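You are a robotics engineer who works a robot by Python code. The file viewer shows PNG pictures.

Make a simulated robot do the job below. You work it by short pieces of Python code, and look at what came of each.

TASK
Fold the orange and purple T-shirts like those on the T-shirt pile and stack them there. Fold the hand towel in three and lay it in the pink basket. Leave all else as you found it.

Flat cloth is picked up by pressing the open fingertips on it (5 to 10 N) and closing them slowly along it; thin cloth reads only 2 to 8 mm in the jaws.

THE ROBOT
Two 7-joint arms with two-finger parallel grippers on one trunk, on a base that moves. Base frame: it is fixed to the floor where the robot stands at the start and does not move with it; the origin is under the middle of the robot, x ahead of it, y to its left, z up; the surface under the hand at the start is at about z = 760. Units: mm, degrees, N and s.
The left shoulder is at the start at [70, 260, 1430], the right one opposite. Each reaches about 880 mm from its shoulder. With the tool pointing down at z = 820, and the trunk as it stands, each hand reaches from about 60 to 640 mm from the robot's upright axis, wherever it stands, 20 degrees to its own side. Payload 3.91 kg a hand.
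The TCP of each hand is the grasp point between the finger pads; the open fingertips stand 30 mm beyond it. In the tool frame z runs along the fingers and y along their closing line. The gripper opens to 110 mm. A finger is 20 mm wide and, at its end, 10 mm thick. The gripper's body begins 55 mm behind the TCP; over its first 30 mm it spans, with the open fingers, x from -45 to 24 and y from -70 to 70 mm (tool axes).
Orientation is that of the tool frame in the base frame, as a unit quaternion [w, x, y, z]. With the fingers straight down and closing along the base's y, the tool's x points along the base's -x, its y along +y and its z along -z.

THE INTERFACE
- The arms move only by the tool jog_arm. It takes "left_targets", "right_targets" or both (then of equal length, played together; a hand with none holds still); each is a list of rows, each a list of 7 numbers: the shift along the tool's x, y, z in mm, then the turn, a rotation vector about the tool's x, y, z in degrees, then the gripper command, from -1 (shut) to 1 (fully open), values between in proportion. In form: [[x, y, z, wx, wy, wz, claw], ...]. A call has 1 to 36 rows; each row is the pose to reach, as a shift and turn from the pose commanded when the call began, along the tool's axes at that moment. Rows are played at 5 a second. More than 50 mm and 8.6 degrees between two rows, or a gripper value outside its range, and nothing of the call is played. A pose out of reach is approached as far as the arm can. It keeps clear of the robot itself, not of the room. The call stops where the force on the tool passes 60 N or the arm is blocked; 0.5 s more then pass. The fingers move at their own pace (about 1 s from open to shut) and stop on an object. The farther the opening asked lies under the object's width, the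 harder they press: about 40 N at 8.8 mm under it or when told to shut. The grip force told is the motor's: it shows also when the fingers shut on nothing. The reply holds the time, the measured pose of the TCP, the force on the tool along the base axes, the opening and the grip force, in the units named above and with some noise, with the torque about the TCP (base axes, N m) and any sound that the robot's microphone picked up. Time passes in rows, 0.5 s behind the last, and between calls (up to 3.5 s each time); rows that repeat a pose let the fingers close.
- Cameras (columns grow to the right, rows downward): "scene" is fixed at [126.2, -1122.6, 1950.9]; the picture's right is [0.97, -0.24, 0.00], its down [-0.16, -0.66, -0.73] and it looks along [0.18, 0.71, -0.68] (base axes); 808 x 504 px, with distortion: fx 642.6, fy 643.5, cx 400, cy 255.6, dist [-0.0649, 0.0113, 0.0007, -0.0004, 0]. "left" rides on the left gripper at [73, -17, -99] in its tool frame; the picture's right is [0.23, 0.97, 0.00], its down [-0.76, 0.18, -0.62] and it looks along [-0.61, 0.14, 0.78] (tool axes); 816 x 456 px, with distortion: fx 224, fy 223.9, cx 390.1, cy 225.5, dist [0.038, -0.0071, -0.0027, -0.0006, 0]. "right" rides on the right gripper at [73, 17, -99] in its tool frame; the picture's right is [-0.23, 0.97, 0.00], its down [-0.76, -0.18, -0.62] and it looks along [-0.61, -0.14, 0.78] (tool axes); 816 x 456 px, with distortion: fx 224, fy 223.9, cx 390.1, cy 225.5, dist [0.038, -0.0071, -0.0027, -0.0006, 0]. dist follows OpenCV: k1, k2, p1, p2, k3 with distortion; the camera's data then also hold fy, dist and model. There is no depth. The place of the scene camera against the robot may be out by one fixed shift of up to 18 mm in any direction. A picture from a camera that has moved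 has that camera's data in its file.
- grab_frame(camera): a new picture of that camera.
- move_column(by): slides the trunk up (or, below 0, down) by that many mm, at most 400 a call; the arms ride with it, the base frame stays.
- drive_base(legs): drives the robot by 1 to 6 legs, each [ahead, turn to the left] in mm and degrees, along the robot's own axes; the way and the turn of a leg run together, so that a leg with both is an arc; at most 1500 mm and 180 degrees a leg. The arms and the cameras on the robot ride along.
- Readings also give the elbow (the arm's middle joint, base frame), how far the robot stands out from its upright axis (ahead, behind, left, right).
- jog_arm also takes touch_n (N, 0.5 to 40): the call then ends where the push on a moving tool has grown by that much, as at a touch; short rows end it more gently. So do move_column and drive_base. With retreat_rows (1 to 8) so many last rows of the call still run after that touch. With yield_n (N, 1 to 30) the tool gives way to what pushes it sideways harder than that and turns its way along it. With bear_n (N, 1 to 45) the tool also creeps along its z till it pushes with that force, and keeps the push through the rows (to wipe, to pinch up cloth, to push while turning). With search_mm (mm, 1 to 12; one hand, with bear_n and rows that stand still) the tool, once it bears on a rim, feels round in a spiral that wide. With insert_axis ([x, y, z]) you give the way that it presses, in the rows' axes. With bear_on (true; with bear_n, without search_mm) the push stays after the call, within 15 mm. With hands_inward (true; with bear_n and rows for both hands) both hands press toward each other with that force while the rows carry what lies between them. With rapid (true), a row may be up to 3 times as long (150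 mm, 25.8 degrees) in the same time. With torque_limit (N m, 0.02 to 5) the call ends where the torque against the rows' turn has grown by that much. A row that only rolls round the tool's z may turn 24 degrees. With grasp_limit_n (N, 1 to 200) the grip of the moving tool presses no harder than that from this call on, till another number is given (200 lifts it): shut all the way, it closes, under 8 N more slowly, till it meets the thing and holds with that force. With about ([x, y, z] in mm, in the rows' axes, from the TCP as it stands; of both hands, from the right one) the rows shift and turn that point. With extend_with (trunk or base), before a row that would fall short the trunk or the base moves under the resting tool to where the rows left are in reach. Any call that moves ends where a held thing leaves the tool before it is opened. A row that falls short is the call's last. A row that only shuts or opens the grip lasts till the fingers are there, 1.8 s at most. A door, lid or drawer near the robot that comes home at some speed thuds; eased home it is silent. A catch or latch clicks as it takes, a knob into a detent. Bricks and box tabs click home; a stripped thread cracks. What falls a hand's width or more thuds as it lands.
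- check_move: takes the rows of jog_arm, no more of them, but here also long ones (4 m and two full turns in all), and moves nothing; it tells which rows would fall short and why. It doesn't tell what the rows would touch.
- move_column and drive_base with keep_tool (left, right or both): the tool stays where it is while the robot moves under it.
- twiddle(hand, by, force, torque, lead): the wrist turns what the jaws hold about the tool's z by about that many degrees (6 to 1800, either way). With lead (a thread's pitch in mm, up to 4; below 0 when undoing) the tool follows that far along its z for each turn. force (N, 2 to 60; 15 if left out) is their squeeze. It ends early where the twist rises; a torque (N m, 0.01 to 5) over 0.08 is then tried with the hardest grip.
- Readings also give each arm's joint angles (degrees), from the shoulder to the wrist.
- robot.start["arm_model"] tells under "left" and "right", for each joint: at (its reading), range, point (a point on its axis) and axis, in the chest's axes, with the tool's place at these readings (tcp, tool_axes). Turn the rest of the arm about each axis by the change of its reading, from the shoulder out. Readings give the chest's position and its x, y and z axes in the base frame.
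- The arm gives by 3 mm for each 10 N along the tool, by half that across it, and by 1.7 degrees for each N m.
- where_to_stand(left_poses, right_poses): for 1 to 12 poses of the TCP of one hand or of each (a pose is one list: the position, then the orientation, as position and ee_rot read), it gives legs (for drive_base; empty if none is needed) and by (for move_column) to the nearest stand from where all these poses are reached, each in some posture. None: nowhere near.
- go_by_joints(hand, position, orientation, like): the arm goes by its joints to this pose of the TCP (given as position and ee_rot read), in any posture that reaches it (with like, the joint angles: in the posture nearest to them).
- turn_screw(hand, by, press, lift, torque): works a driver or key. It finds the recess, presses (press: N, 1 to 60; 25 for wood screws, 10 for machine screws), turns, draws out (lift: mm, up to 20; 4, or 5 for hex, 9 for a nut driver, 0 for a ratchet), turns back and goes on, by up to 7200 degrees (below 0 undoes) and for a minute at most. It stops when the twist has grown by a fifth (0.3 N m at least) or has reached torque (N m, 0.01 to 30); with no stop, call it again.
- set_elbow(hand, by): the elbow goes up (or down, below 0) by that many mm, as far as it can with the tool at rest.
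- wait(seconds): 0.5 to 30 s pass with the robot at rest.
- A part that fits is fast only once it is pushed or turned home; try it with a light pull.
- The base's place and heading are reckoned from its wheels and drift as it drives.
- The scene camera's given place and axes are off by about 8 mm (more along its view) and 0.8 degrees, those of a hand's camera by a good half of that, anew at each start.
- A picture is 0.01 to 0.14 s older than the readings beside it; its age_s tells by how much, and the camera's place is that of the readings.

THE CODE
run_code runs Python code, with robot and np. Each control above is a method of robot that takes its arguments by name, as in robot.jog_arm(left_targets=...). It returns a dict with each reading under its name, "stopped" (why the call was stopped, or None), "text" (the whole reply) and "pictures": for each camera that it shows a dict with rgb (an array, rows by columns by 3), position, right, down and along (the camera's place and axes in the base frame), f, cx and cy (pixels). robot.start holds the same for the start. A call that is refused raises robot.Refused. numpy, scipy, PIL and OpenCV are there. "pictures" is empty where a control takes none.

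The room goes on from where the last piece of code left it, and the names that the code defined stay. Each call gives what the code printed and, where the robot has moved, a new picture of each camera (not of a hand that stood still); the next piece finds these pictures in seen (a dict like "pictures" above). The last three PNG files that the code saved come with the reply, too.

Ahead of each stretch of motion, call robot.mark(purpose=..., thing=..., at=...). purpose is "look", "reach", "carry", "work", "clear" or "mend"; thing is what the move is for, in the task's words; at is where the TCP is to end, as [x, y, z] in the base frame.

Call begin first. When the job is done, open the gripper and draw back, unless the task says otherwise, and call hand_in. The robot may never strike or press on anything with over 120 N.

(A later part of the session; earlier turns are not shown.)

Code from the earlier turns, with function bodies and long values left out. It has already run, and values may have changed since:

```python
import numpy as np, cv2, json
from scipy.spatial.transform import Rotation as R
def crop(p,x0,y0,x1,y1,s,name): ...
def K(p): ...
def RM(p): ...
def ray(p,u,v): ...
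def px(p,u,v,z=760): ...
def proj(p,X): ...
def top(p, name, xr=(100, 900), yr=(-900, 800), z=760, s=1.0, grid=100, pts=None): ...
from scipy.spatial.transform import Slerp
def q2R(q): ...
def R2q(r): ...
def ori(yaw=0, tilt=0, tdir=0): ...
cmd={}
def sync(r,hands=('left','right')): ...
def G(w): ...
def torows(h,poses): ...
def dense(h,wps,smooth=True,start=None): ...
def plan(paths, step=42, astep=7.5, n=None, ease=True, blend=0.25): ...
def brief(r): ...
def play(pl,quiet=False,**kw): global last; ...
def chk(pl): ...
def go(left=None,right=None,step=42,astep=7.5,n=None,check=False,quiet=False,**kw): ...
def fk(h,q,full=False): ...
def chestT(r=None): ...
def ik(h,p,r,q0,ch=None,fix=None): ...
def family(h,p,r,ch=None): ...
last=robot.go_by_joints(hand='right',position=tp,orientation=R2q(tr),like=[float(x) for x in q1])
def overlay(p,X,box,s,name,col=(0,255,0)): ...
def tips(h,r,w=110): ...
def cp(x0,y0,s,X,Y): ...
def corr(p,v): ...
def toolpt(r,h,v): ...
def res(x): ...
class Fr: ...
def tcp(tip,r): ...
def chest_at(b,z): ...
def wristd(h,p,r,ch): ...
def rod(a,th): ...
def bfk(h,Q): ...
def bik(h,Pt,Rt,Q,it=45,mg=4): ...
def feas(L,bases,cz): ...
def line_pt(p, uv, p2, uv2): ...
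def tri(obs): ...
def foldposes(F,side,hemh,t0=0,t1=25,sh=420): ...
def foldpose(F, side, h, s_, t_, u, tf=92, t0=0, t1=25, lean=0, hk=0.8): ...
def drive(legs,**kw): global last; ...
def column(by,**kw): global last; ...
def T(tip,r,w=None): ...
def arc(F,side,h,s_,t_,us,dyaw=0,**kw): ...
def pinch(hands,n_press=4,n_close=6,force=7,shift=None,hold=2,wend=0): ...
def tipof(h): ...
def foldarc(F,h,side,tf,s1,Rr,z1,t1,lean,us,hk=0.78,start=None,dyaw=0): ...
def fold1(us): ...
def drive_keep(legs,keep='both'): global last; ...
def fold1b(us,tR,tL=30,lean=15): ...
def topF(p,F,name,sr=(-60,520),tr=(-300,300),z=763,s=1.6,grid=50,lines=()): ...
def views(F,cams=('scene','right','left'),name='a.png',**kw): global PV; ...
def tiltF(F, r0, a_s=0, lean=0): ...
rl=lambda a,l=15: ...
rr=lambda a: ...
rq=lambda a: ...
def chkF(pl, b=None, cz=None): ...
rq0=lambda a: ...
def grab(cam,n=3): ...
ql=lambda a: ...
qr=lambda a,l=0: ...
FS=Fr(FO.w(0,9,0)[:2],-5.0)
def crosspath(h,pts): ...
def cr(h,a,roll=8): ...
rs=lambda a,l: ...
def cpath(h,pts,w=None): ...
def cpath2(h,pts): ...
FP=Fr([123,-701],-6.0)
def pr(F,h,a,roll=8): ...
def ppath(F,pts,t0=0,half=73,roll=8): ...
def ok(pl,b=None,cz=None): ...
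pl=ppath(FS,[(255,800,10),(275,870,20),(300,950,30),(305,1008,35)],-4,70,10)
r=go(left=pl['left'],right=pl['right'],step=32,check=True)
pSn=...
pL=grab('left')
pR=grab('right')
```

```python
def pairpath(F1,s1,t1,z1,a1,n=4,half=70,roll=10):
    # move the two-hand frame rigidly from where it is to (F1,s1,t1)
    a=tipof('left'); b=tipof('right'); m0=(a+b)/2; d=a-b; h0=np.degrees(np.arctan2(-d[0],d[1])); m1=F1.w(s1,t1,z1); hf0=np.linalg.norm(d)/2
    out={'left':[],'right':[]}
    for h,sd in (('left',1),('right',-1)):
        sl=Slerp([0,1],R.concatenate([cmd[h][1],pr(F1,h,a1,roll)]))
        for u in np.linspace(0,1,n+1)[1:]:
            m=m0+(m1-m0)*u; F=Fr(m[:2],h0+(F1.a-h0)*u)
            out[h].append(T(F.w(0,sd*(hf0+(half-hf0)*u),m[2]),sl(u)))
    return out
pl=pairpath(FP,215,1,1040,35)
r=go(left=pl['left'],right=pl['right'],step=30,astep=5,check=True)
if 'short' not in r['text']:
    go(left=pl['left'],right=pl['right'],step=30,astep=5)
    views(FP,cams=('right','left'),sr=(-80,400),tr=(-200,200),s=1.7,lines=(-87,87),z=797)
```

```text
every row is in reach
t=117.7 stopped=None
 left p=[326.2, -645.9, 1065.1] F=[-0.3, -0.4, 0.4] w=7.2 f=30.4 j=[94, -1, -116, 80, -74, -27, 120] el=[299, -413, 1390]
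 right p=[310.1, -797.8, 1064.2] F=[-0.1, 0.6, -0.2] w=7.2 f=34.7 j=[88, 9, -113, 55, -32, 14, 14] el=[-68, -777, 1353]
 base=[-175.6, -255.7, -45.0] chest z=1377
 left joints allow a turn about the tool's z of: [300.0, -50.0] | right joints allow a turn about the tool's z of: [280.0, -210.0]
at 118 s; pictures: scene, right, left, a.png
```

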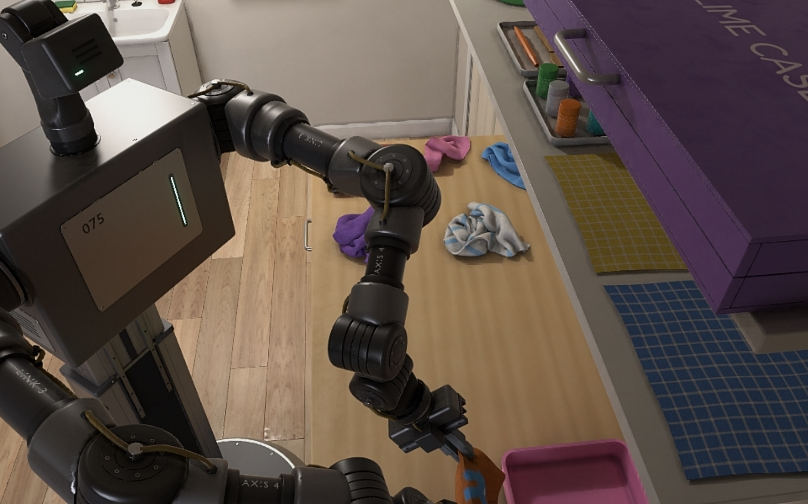

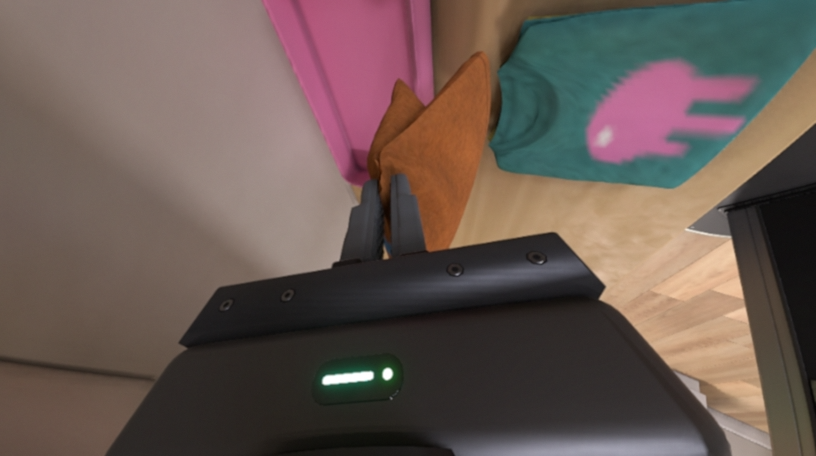

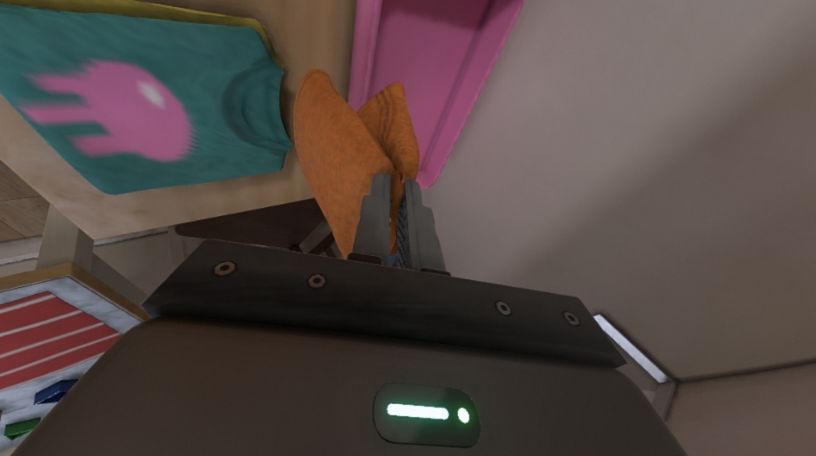

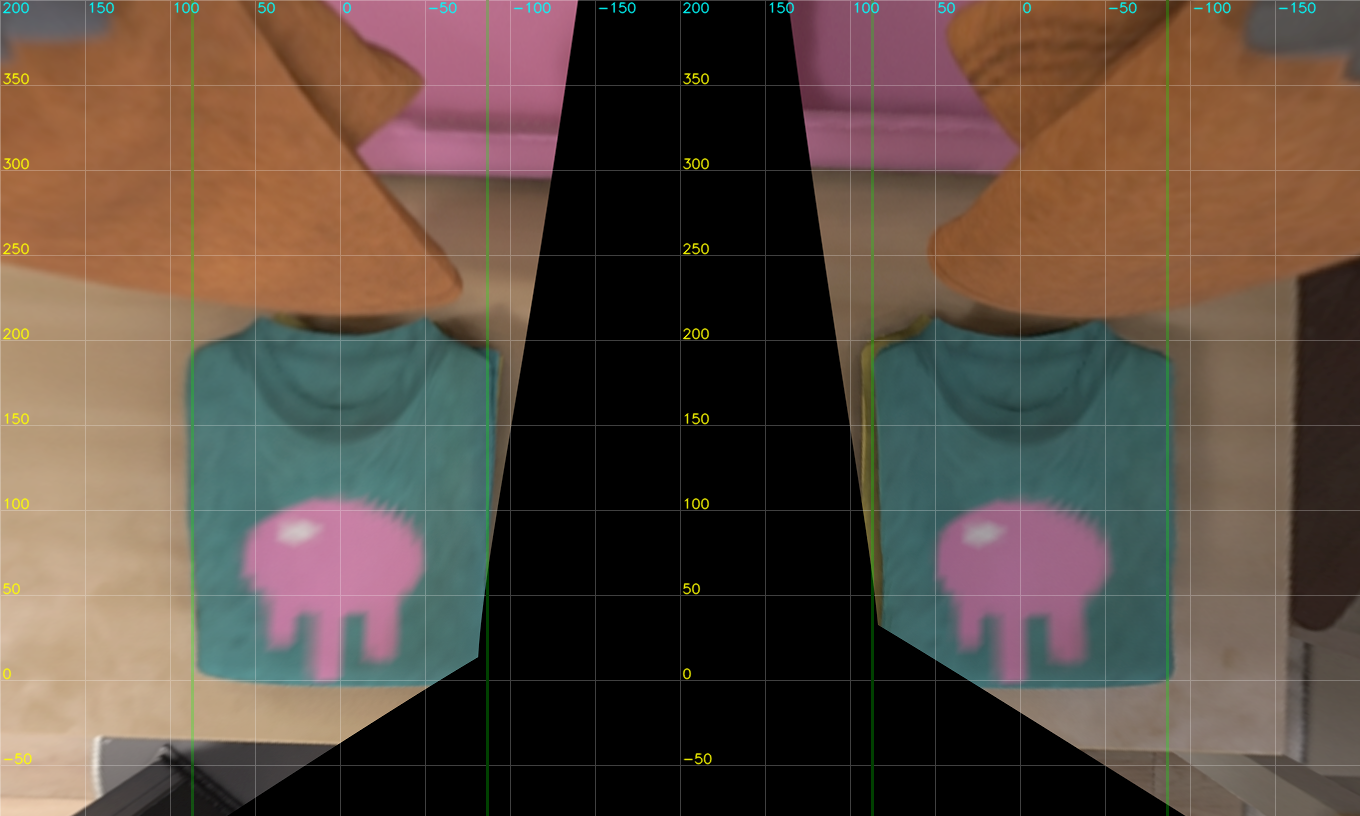

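```python
pl=ppath(FP,[(205,1003,35),(172,972,35),(128,938,35),(90,900,32)],0,70,10)
r=go(left=pl['left'],right=pl['right'],step=25,check=True)
if 'short' not in r['text']:
    go(left=pl['left'],right=pl['right'],step=25)
    views(FP,cams=('right','left'),sr=(-80,330),tr=(-200,200),s=1.7,lines=(-87,87),z=800)
```

```text
every row is in reach
t=121.7 stopped=None
 left p=[204.0, -635.9, 923.3] F=[-0.2, -0.8, -0.3] w=7.2 f=30.1 j=[76, -14, -121, 72, -72, -36, 129] el=[220, -447, 1276]
 right p=[189.9, -785.5, 921.8] F=[1.0, 0.2, -0.5] w=7.2 f=35.0 j=[76, 22, -117, 72, -23, 1, 9] el=[-150, -815, 1280]
 base=[-175.6, -255.7, -45.0] chest z=1377
 left joints allow a turn about the tool's z of: [310.0, -60.0] | right joints allow a turn about the tool's z of: [270.0, -200.0]
at 122 s; pictures: scene, right, left, a.png
```

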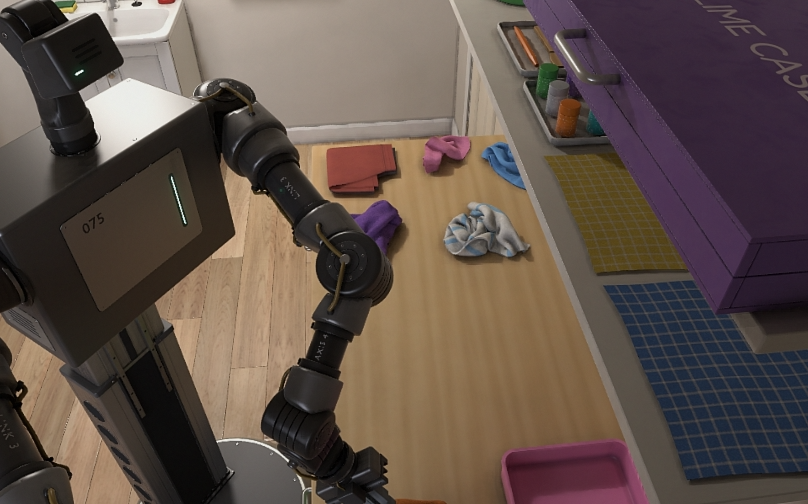

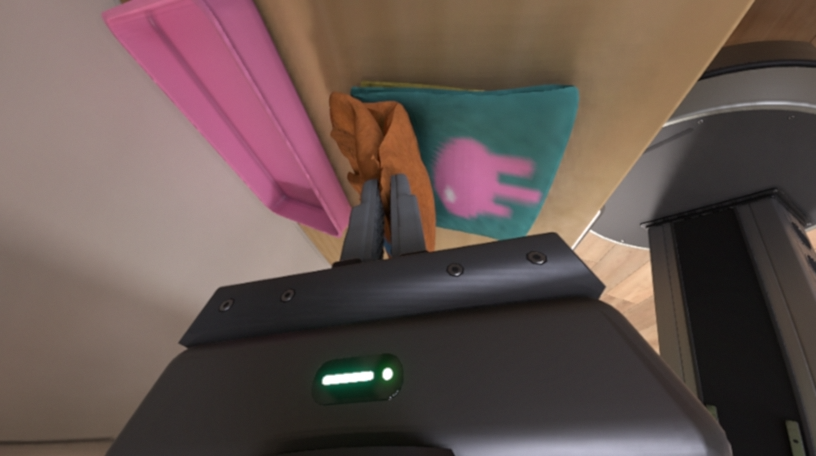

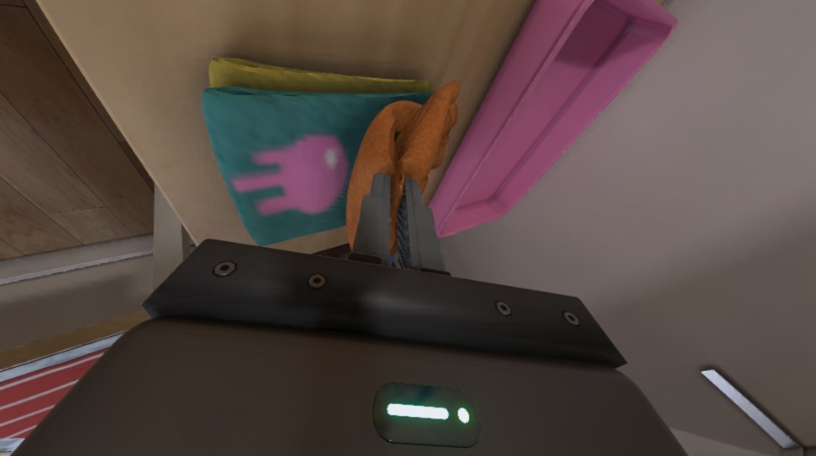

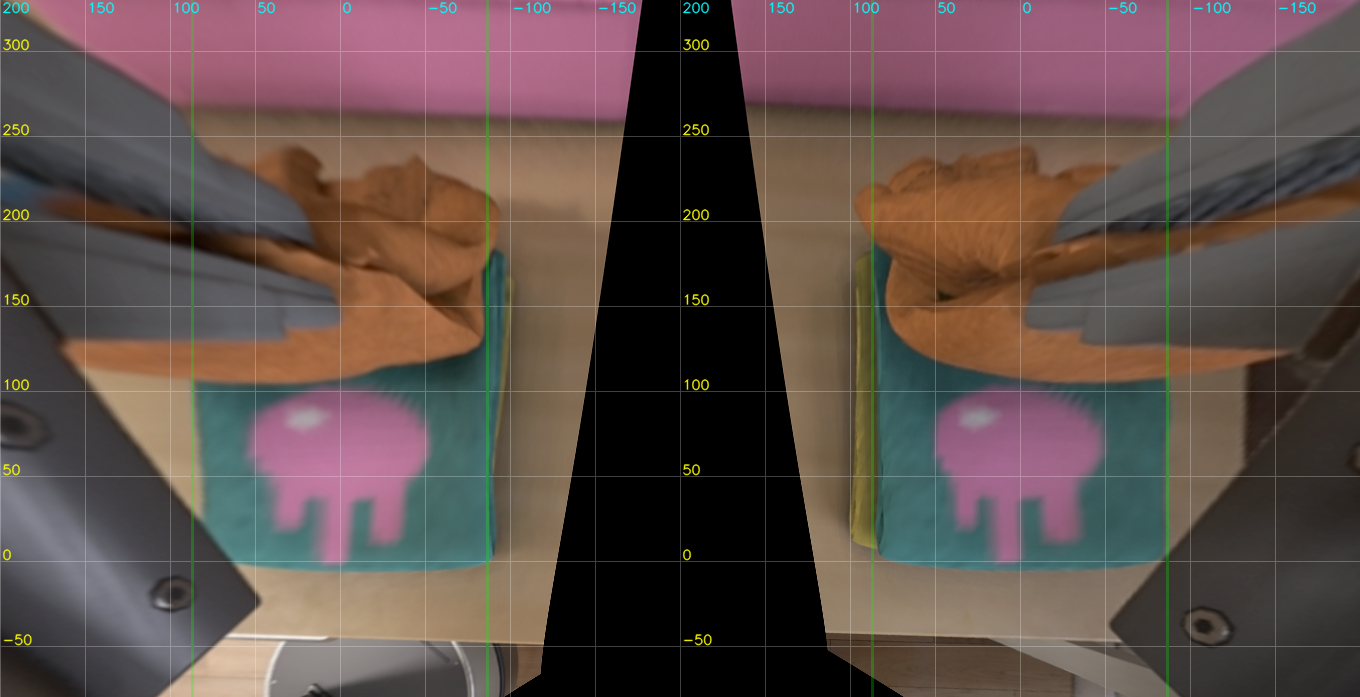

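```python
pl=ppath(FP,[(62,868,28),(38,838,22),(24,818,16)],0,70,10)
r=go(left=pl['left'],right=pl['right'],step=22,check=True)
if 'short' not in r['text']:
    go(left=pl['left'],right=pl['right'],step=22)
    views(FP,cams=('right','left'),sr=(-80,330),tr=(-200,200),s=1.7,lines=(-87,87),z=812)
```

```text
every row is in reach
t=123.7 stopped=None
 left p=[143.5, -630.3, 845.7] F=[1.0, 0.6, 1.5] w=7.2 f=30.6 j=[67, -12, -118, 64, -58, -30, 116] el=[214, -428, 1221]
 right p=[127.9, -779.4, 848.0] F=[0.6, -0.5, -0.3] w=7.0 f=34.4 j=[73, 17, -123, 63, -32, 7, 12] el=[-132, -793, 1253]
 base=[-175.6, -255.7, -45.0] chest z=1377
 left joints allow a turn about the tool's z of: [310.0, -180.0] | right joints allow a turn about the tool's z of: [300.0, -200.0]
at 124 s; pictures: scene, right, left, a.png
```

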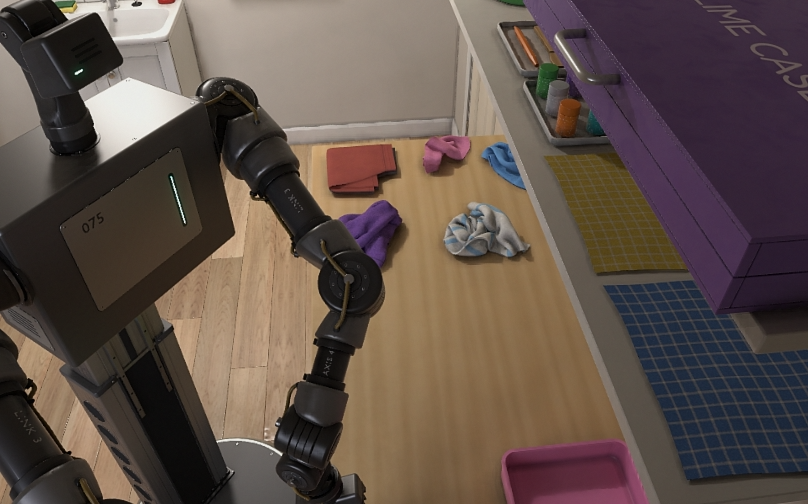

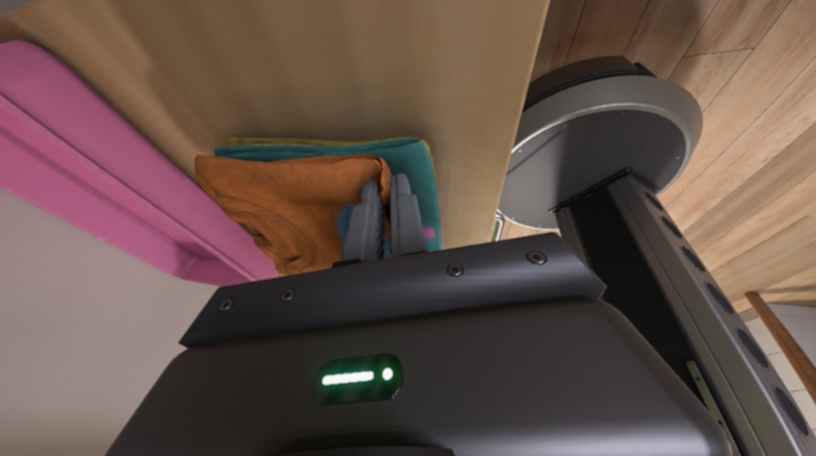

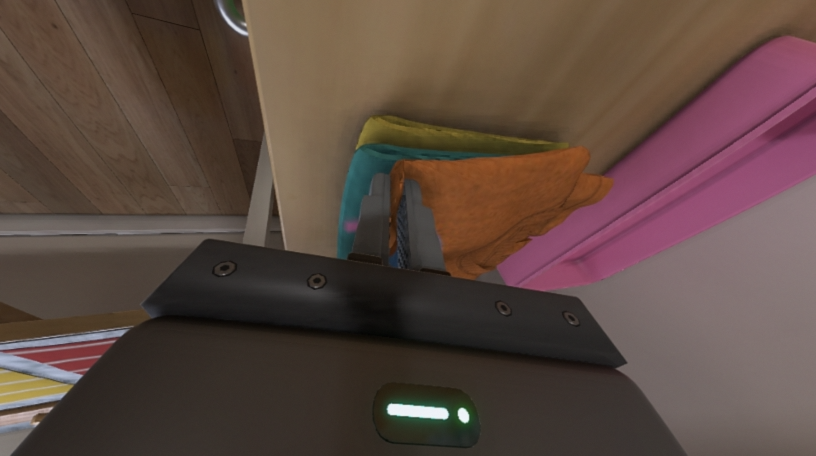

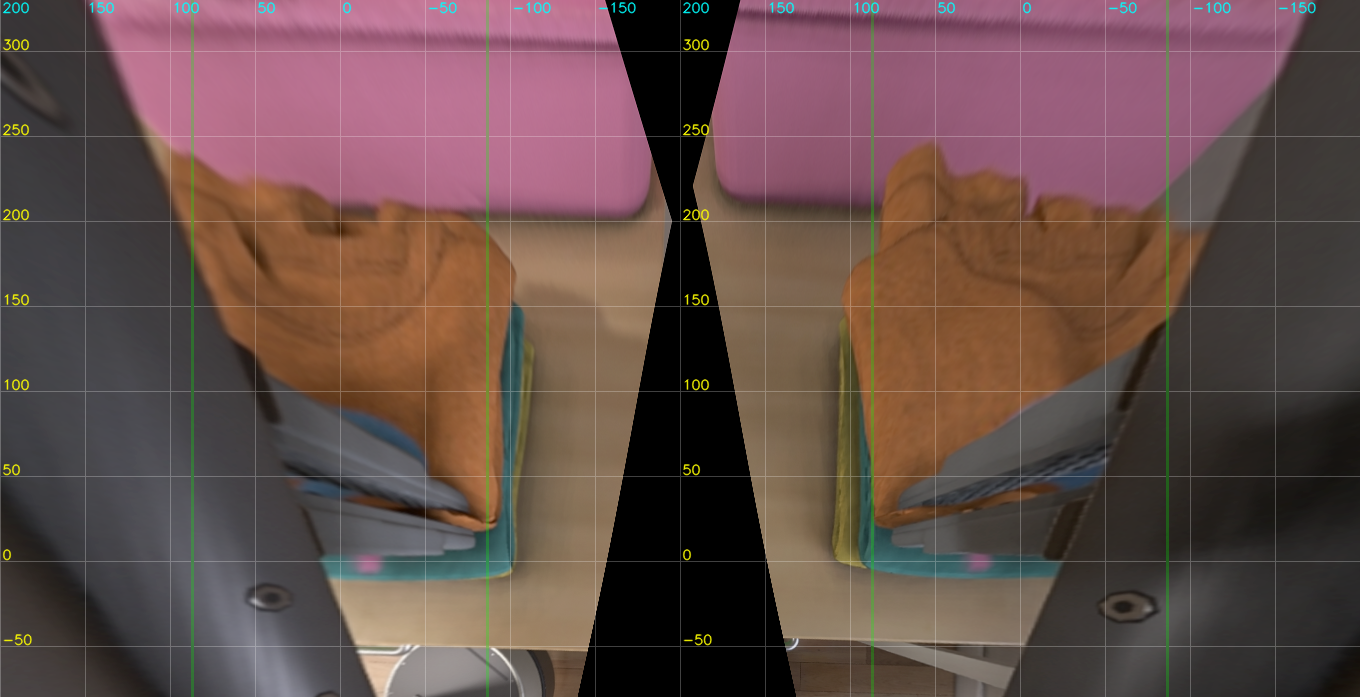

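```python
pl=ppath(FP,[(24,813,13,0),(10,815,10,38),(-8,821,8,40),(-26,825,8,40),(-24,870,8,40),(40,960,10,40)],0,71,10)
r=go(left=pl['left'],right=pl['right'],step=30,check=True)
if 'short' not in r['text']:
    robot.mark(purpose='clear',thing='orange T-shirt',at=[float(x) for x in pl['left'][-1][0]])
    go(left=pl['left'],right=pl['right'],step=30)
    views(FP,cams=('right','left'),sr=(-80,330),tr=(-200,200),s=1.7,lines=(-87,87),z=818)
```

```text
every row is in reach
t=125.9 stopped=None
 left p=[166.5, -628.8, 990.2] F=[-0.1, -1.1, 0.6] w=40.3 f=0.0 j=[84, -4, -109, 86, -70, -18, 128] el=[281, -424, 1331]
 right p=[147.9, -782.5, 989.9] F=[0.4, -0.4, 1.5] w=40.1 f=0.1 j=[89, 18, -120, 74, -48, 13, 21] el=[-115, -809, 1354]
 base=[-175.6, -255.7, -45.0] chest z=1377
 left joints allow a turn about the tool's z of: [320.0, -50.0] | right joints allow a turn about the tool's z of: [170.0, -210.0]
at 126 s; pictures: scene, right, left, a.png
```

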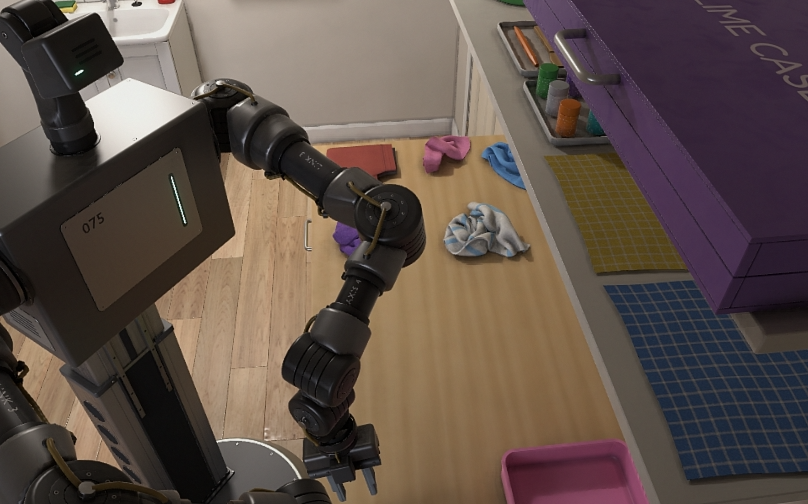

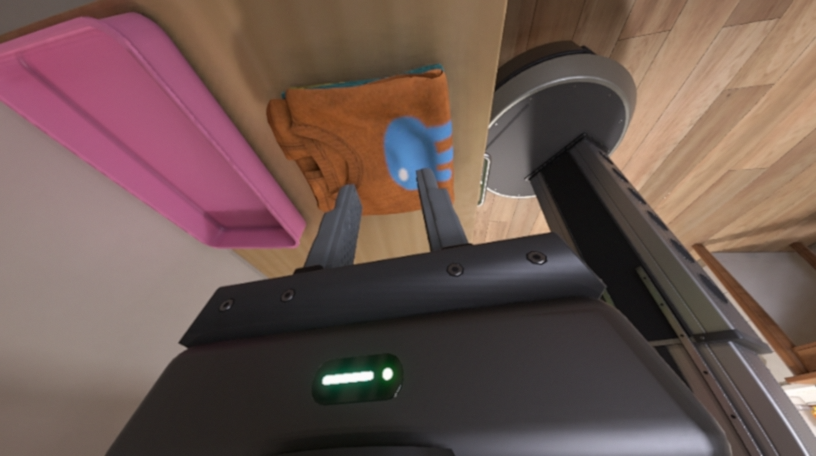

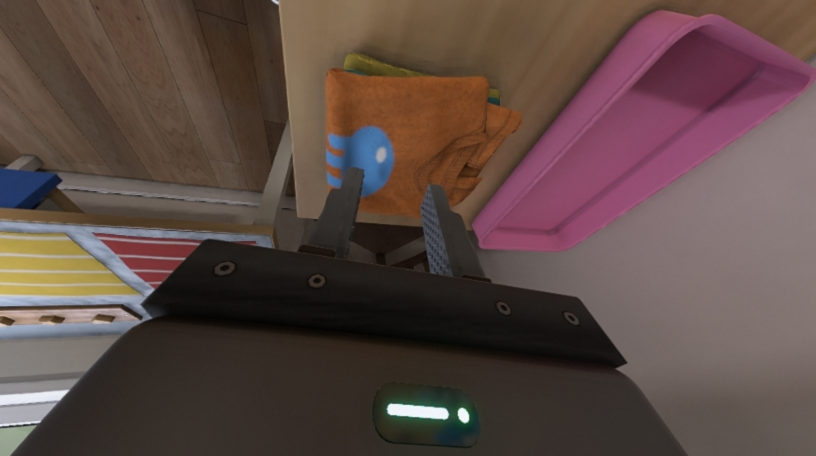

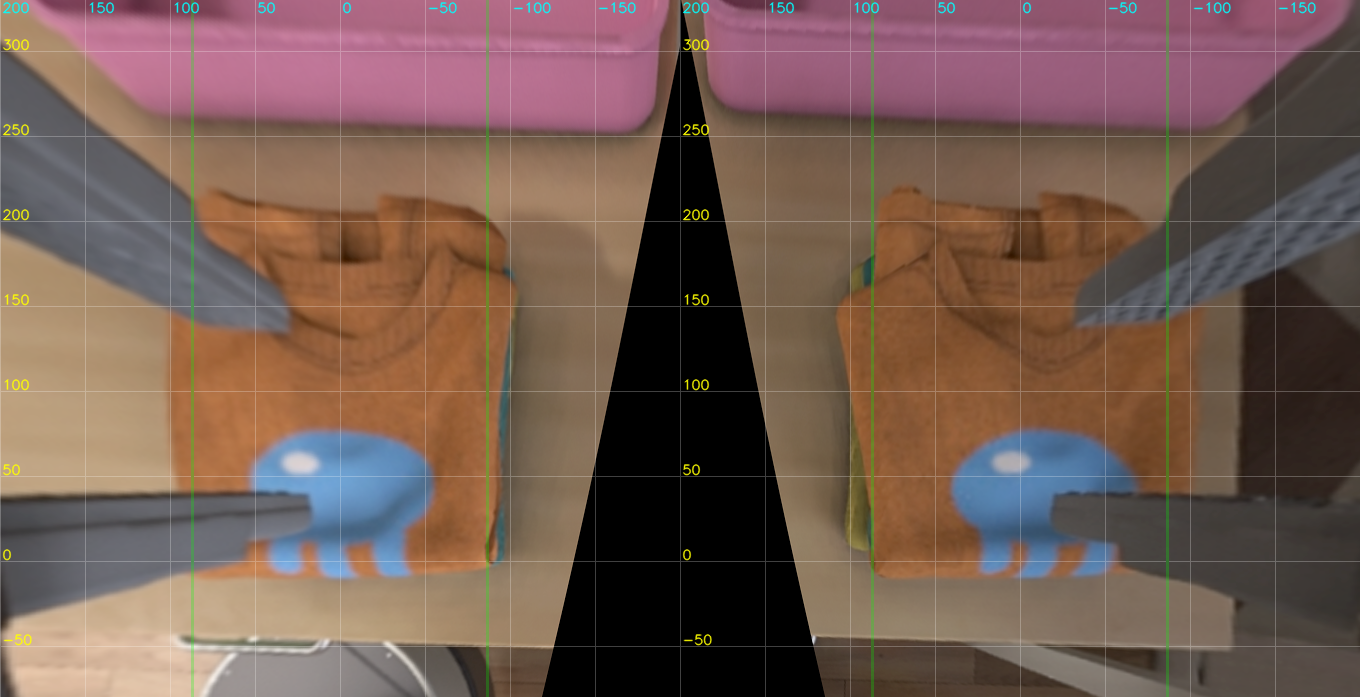

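```python
pR=PV['right']; pL=PV['left']
crop(pR,255,55,465,225,6,'a.png'); crop(pL,315,45,535,225,6,'b.png')
```

```text
at 126 s; pictures: a.png, b.png
```

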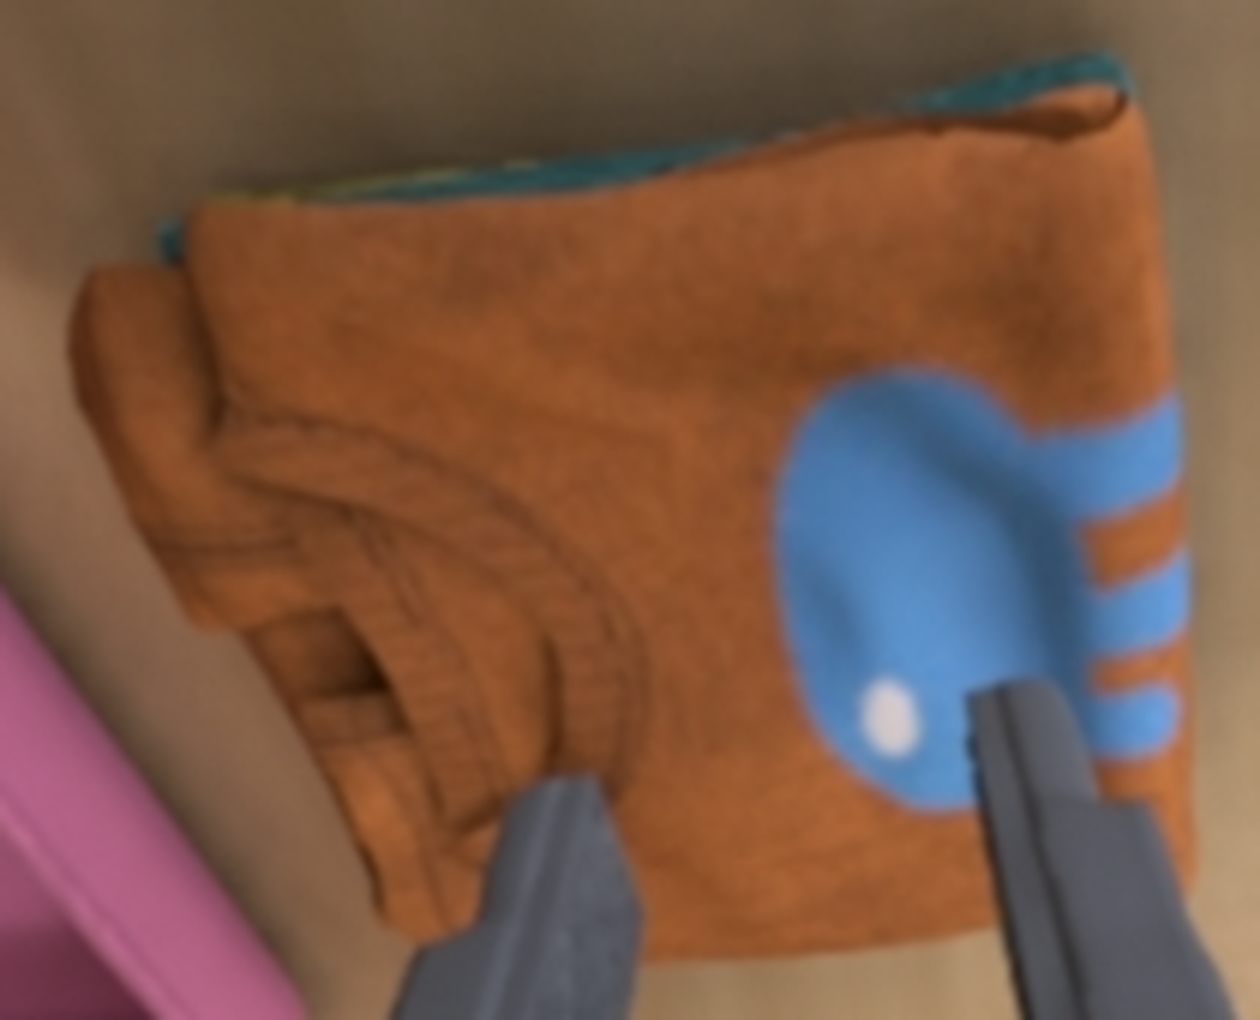

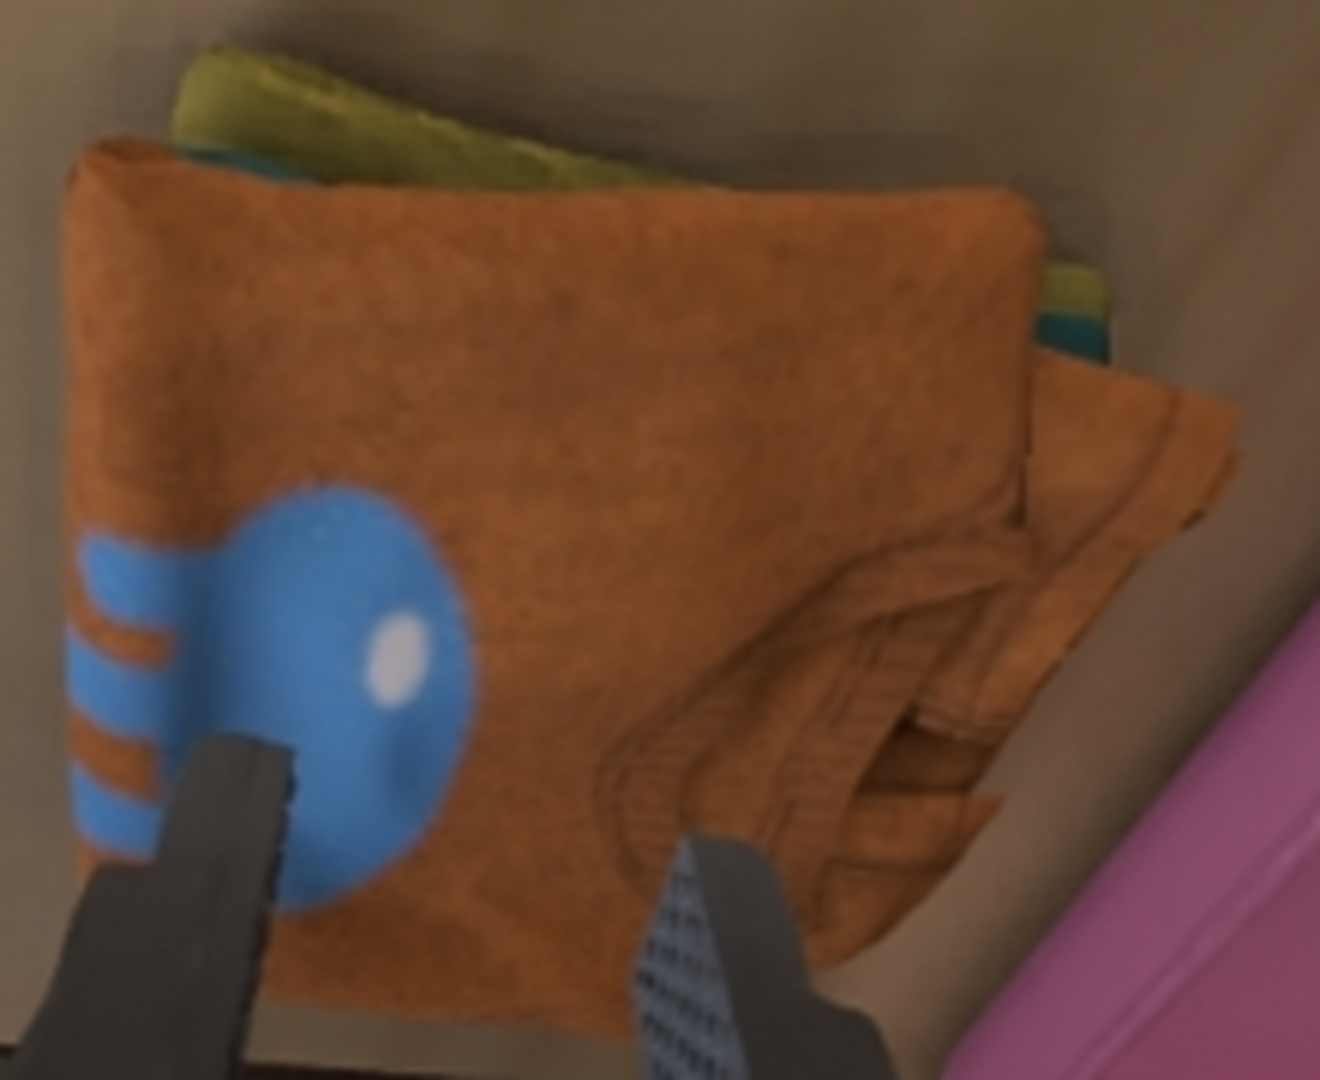

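```python
for a,b in (((888,718),(397,660)),((620,700),(625,790)),((195,620),(1003,795)),((1150,620),(120,690)),((435,838),(1030,575))):
    X,e=tri([(pR,cp(255,55,6,*a)),(pL,cp(315,45,6,*b))]); print(np.round(FP.l(X)),round(X[2]),np.round(e,1))
b0=last['robot x, y, heading']
ADJ=[(140,870,5),(140,800,5),(150,860,5),(185,825,5),(195,825,5),(170,900,5)]
for d_ in (0,80,120,160):
    for cz in (1377,1330):
        print(d_,cz,ok(ppath(FP,ADJ,0,72,10),[b0[0]+d_*.707,b0[1]-d_*.707,-45],cz))
```

```text
[55. 14.] 831 [0.1 0.2]
[110.  -6.] 840 [0.3 0.3]
[225. -18.] 806 [0.5 0.5]
[-0. -2.] 830 [1.4 1.4]
[187.  46.] 819 [0.6 0.8]
0 1377 R:1,2,3,4,5,6
0 1330 R:1,2,3,4,5,6
80 1377 R:4,5
80 1330 ok
120 1377 ok
120 1330 ok
160 1377 ok
160 1330 ok
at 126 s; pictures: scene
```

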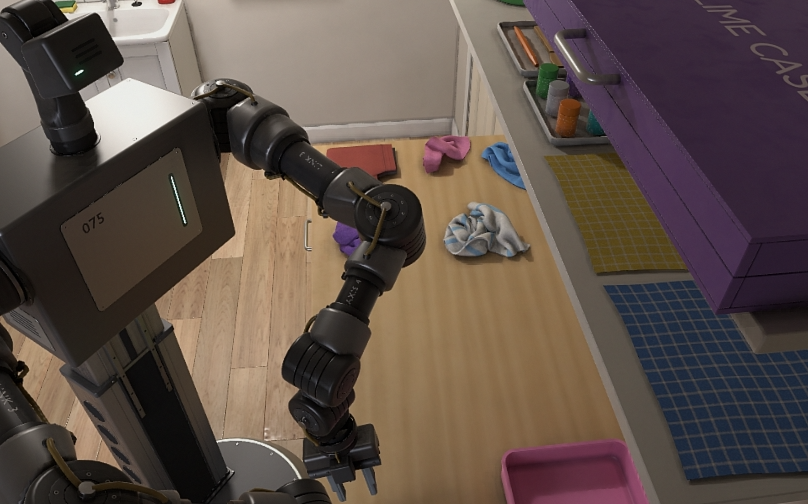

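```python
robot.mark(purpose='mend',thing='orange T-shirt',at=[float(x) for x in FP.w(145,72,830)])
column(-47); drive([[90,0]])
pl=ppath(FP,[(145,870,3,24)],-1,73,10)
r=go(left=pl['left'],right=pl['right'],check=True)
if 'short' not in r['text']:
    go(left=pl['left'],right=pl['right'])
    views(FP,cams=('right','left'),sr=(-80,330),tr=(-200,200),s=1.7,lines=(-87,87),z=828)
```

```text
t=127.2 stopped=None
 left p=[166.6, -629.3, 943.6] F=[-0.4, -0.8, 0.3] w=40.3 f=0.1 j=[84, -4, -109, 86, -70, -18, 128] el=[280, -422, 1280]
 right p=[147.4, -781.9, 942.5] F=[0.6, 0.0, -0.9] w=40.1 f=0.1 j=[89, 18, -120, 74, -48, 13, 21] el=[-118, -811, 1310]
 base=[-175.6, -255.7, -45.0] chest z=1330
t=128.9 stopped=None
 left p=[230.1, -695.5, 941.3] F=[-0.3, -0.3, -1.1] w=40.3 f=0.0 j=[84, -4, -109, 85, -70, -18, 128] el=[343, -490, 1281]
 right p=[213.1, -846.7, 941.6] F=[0.0, -0.4, 0.1] w=40.1 f=0.1 j=[89, 18, -120, 74, -48, 13, 21] el=[-53, -876, 1312]
 base=[-113.7, -314.6, -45.2] chest z=1329
every row is in reach
t=130.0 stopped=None
 left p=[270.9, -636.8, 899.8] F=[1.1, -0.4, 0.5] w=24.1 f=0.0 j=[79, 10, -109, 92, -62, -19, 119] el=[402, -424, 1249]
 right p=[255.4, -795.1, 898.0] F=[0.0, -1.3, -0.8] w=23.8 f=0.0 j=[84, 2, -122, 56, -52, 20, 22] el=[24, -806, 1273]
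 base=[-114.1, -314.2, -45.2] chest z=1330
 left joints allow a turn about the tool's z of: [310.0, -60.0] | right joints allow a turn about the tool's z of: [180.0, -210.0]
at 130 s; pictures: scene, right, left, a.png
```

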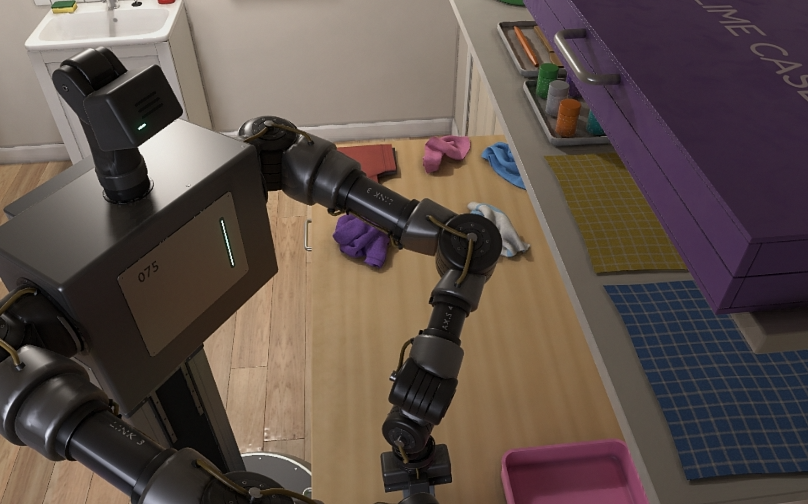

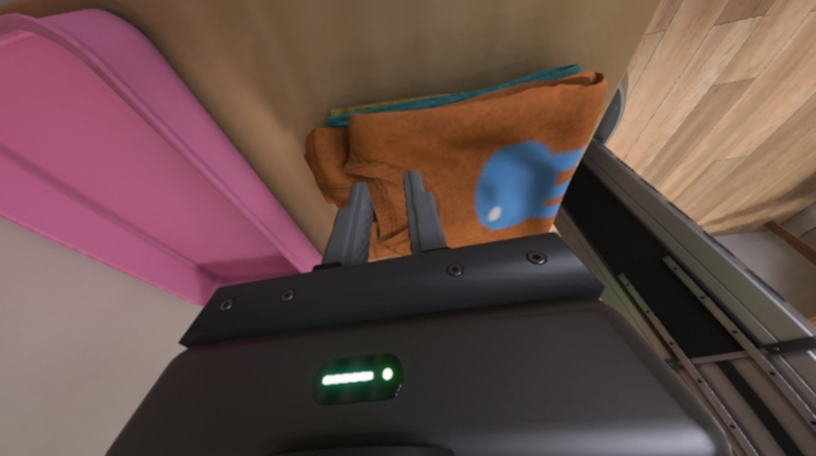

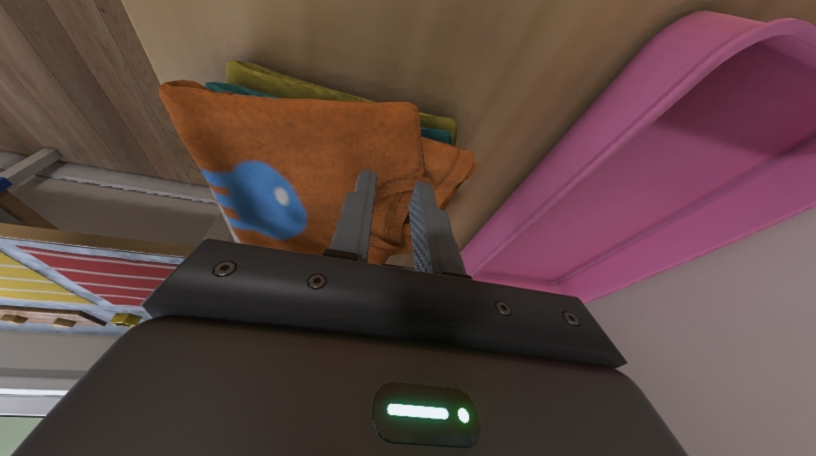

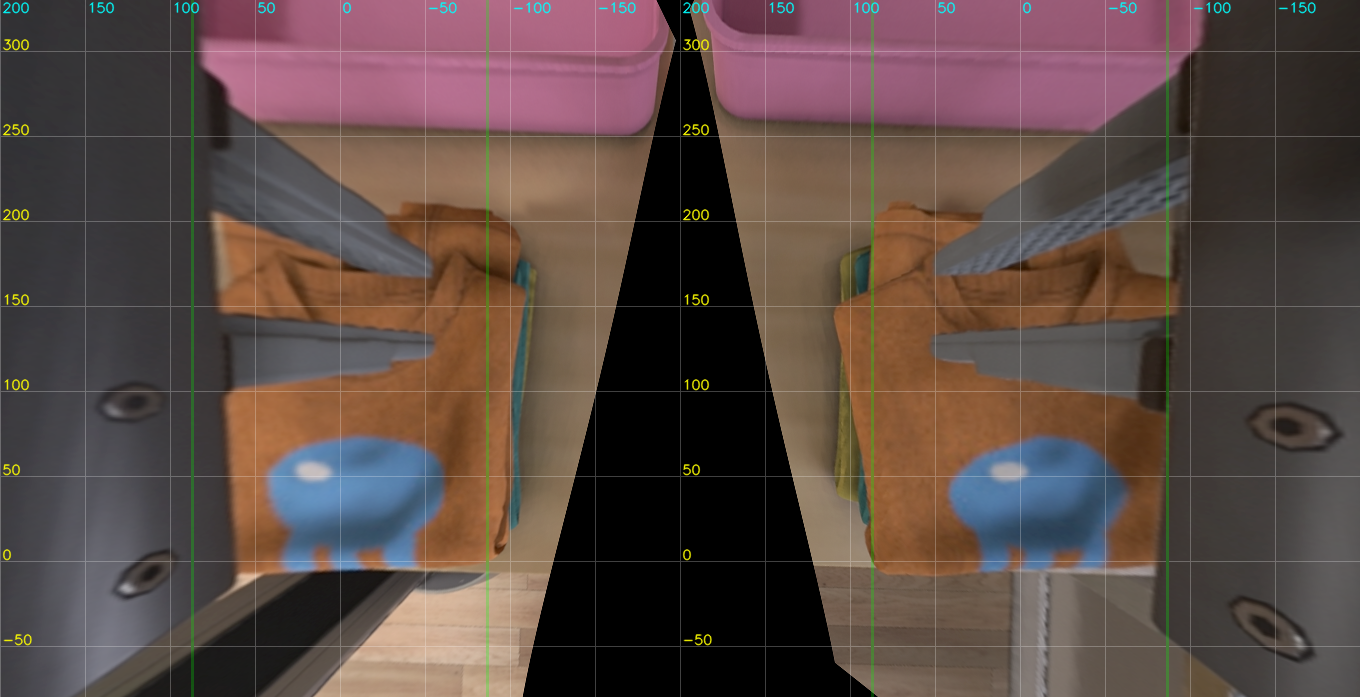

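```python
Lw=[T(FP.w(140,70,806),pr(FP,'left',0,10),25)]; Rw=[T(FP.w(144,-73,806),pr(FP,'right',0,10),25)]
r=go(left=Lw,right=Rw,step=25,check=True)
if 'short' not in r['text']:
    go(left=Lw,right=Rw,step=25)
    pinch(['left','right'],n_press=5,n_close=5,force=4)
    print(FP.l(tipof('left')),FP.l(tipof('right')),tipof('left')[2],tipof('right')[2])
```

```text
every row is in reach
t=131.4 stopped=None
 left p=[268.0, -640.6, 839.4] F=[0.9, 1.2, 7.3] w=24.1 f=0.1 j=[73, 8, -112, 82, -54, -17, 110] el=[389, -422, 1206]
 right p=[256.9, -793.6, 840.1] F=[-1.4, -0.3, 7.0] w=23.9 f=0.1 j=[76, -6, -130, 36, -50, 29, 17] el=[50, -755, 1220]
 base=[-114.1, -314.2, -45.2] chest z=1330
 left joints allow a turn about the tool's z of: [300.0, -90.0] | right joints allow a turn about the tool's z of: [180.0, -200.0]
t=138.9 stopped=None
 left p=[267.4, -639.4, 840.6] F=[-0.4, 1.1, 3.4] w=0.1 f=31.4 j=[73, 8, -112, 82, -54, -17, 110] el=[392, -418, 1207]
 right p=[257.3, -793.7, 840.5] F=[-0.4, -0.3, 4.4] w=0.0 f=30.8 j=[76, -6, -130, 36, -51, 29, 17] el=[48, -754, 1220]
 base=[-114.1, -314.2, -45.2] chest z=1329
 left joints allow a turn about the tool's z of: [300.0, -80.0] | right joints allow a turn about the tool's z of: [180.0, -200.0]
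[137.17000835  71.14701352] [143.25407909 -72.94456175] 811.0557674096337 810.9557674096337
at 139 s; pictures: scene, right, left
```

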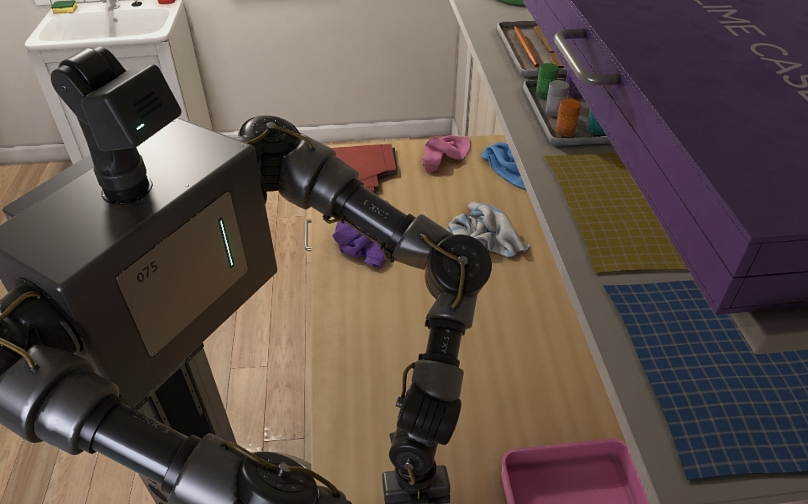

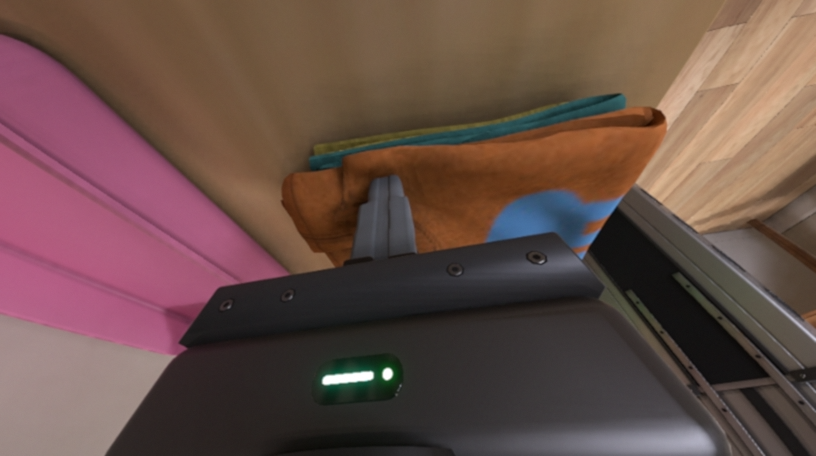

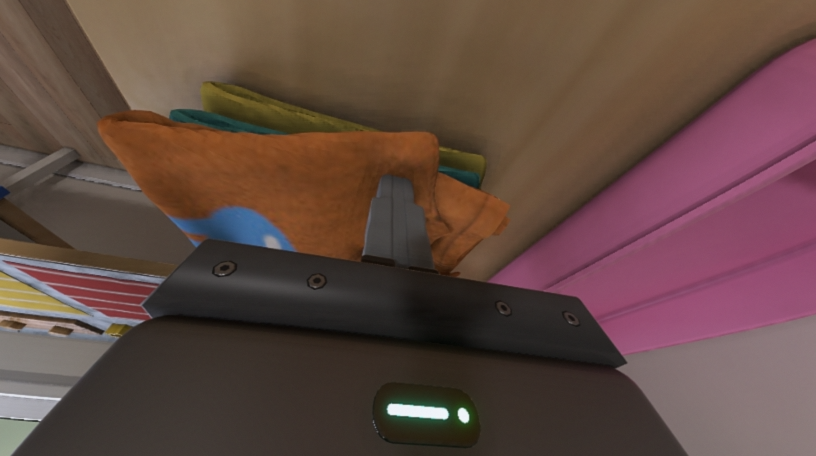

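```python
Lw=[T(FP.w(142,72,824),pr(FP,'left',0,10),10),T(FP.w(147,73,824),pr(FP,'left',-2,10),34),T(FP.w(148,73,812),pr(FP,'left',-3,10),34)]
Rw=[T(FP.w(147,-75,824),pr(FP,'right',0,10),10),T(FP.w(152,-76,824),pr(FP,'right',-2,10),34),T(FP.w(153,-76,812),pr(FP,'right',-3,10),34)]
r=go(left=Lw,right=Rw,step=20,check=True)
if 'short' not in r['text']:
    go(left=Lw,right=Rw,step=20,quiet=True)
    e=-np.r_[FP.es,0]*8
    pinch(['left','right'],n_press=3,n_close=6,force=8,shift={'left':e,'right':e})
    print(FP.l(tipof('left')),FP.l(tipof('right')),tipof('left')[2],tipof('right')[2])
```

```text
every row is in reach
t=142.7 stopped=None
 left p=[273.2, -637.8, 839.4] F=[2.9, 0.8, 9.2] w=2.8 f=34.0 j=[72, 10, -111, 81, -53, -14, 108] el=[397, -411, 1208]
 right p=[260.9, -794.9, 838.9] F=[2.4, -1.1, 8.0] w=7.2 f=6.0 j=[74, -12, -139, 25, -51, 40, 17] el=[63, -722, 1204]
 base=[-114.0, -314.3, -45.2] chest z=1330
 left joints allow a turn about the tool's z of: [300.0, -90.0] | right joints allow a turn about the tool's z of: [160.0, -200.0]
[141.22476414  73.34451364] [145.41356641 -73.76168556] 809.8962567536016 809.3962567536016
at 143 s; pictures: scene, right, left
```

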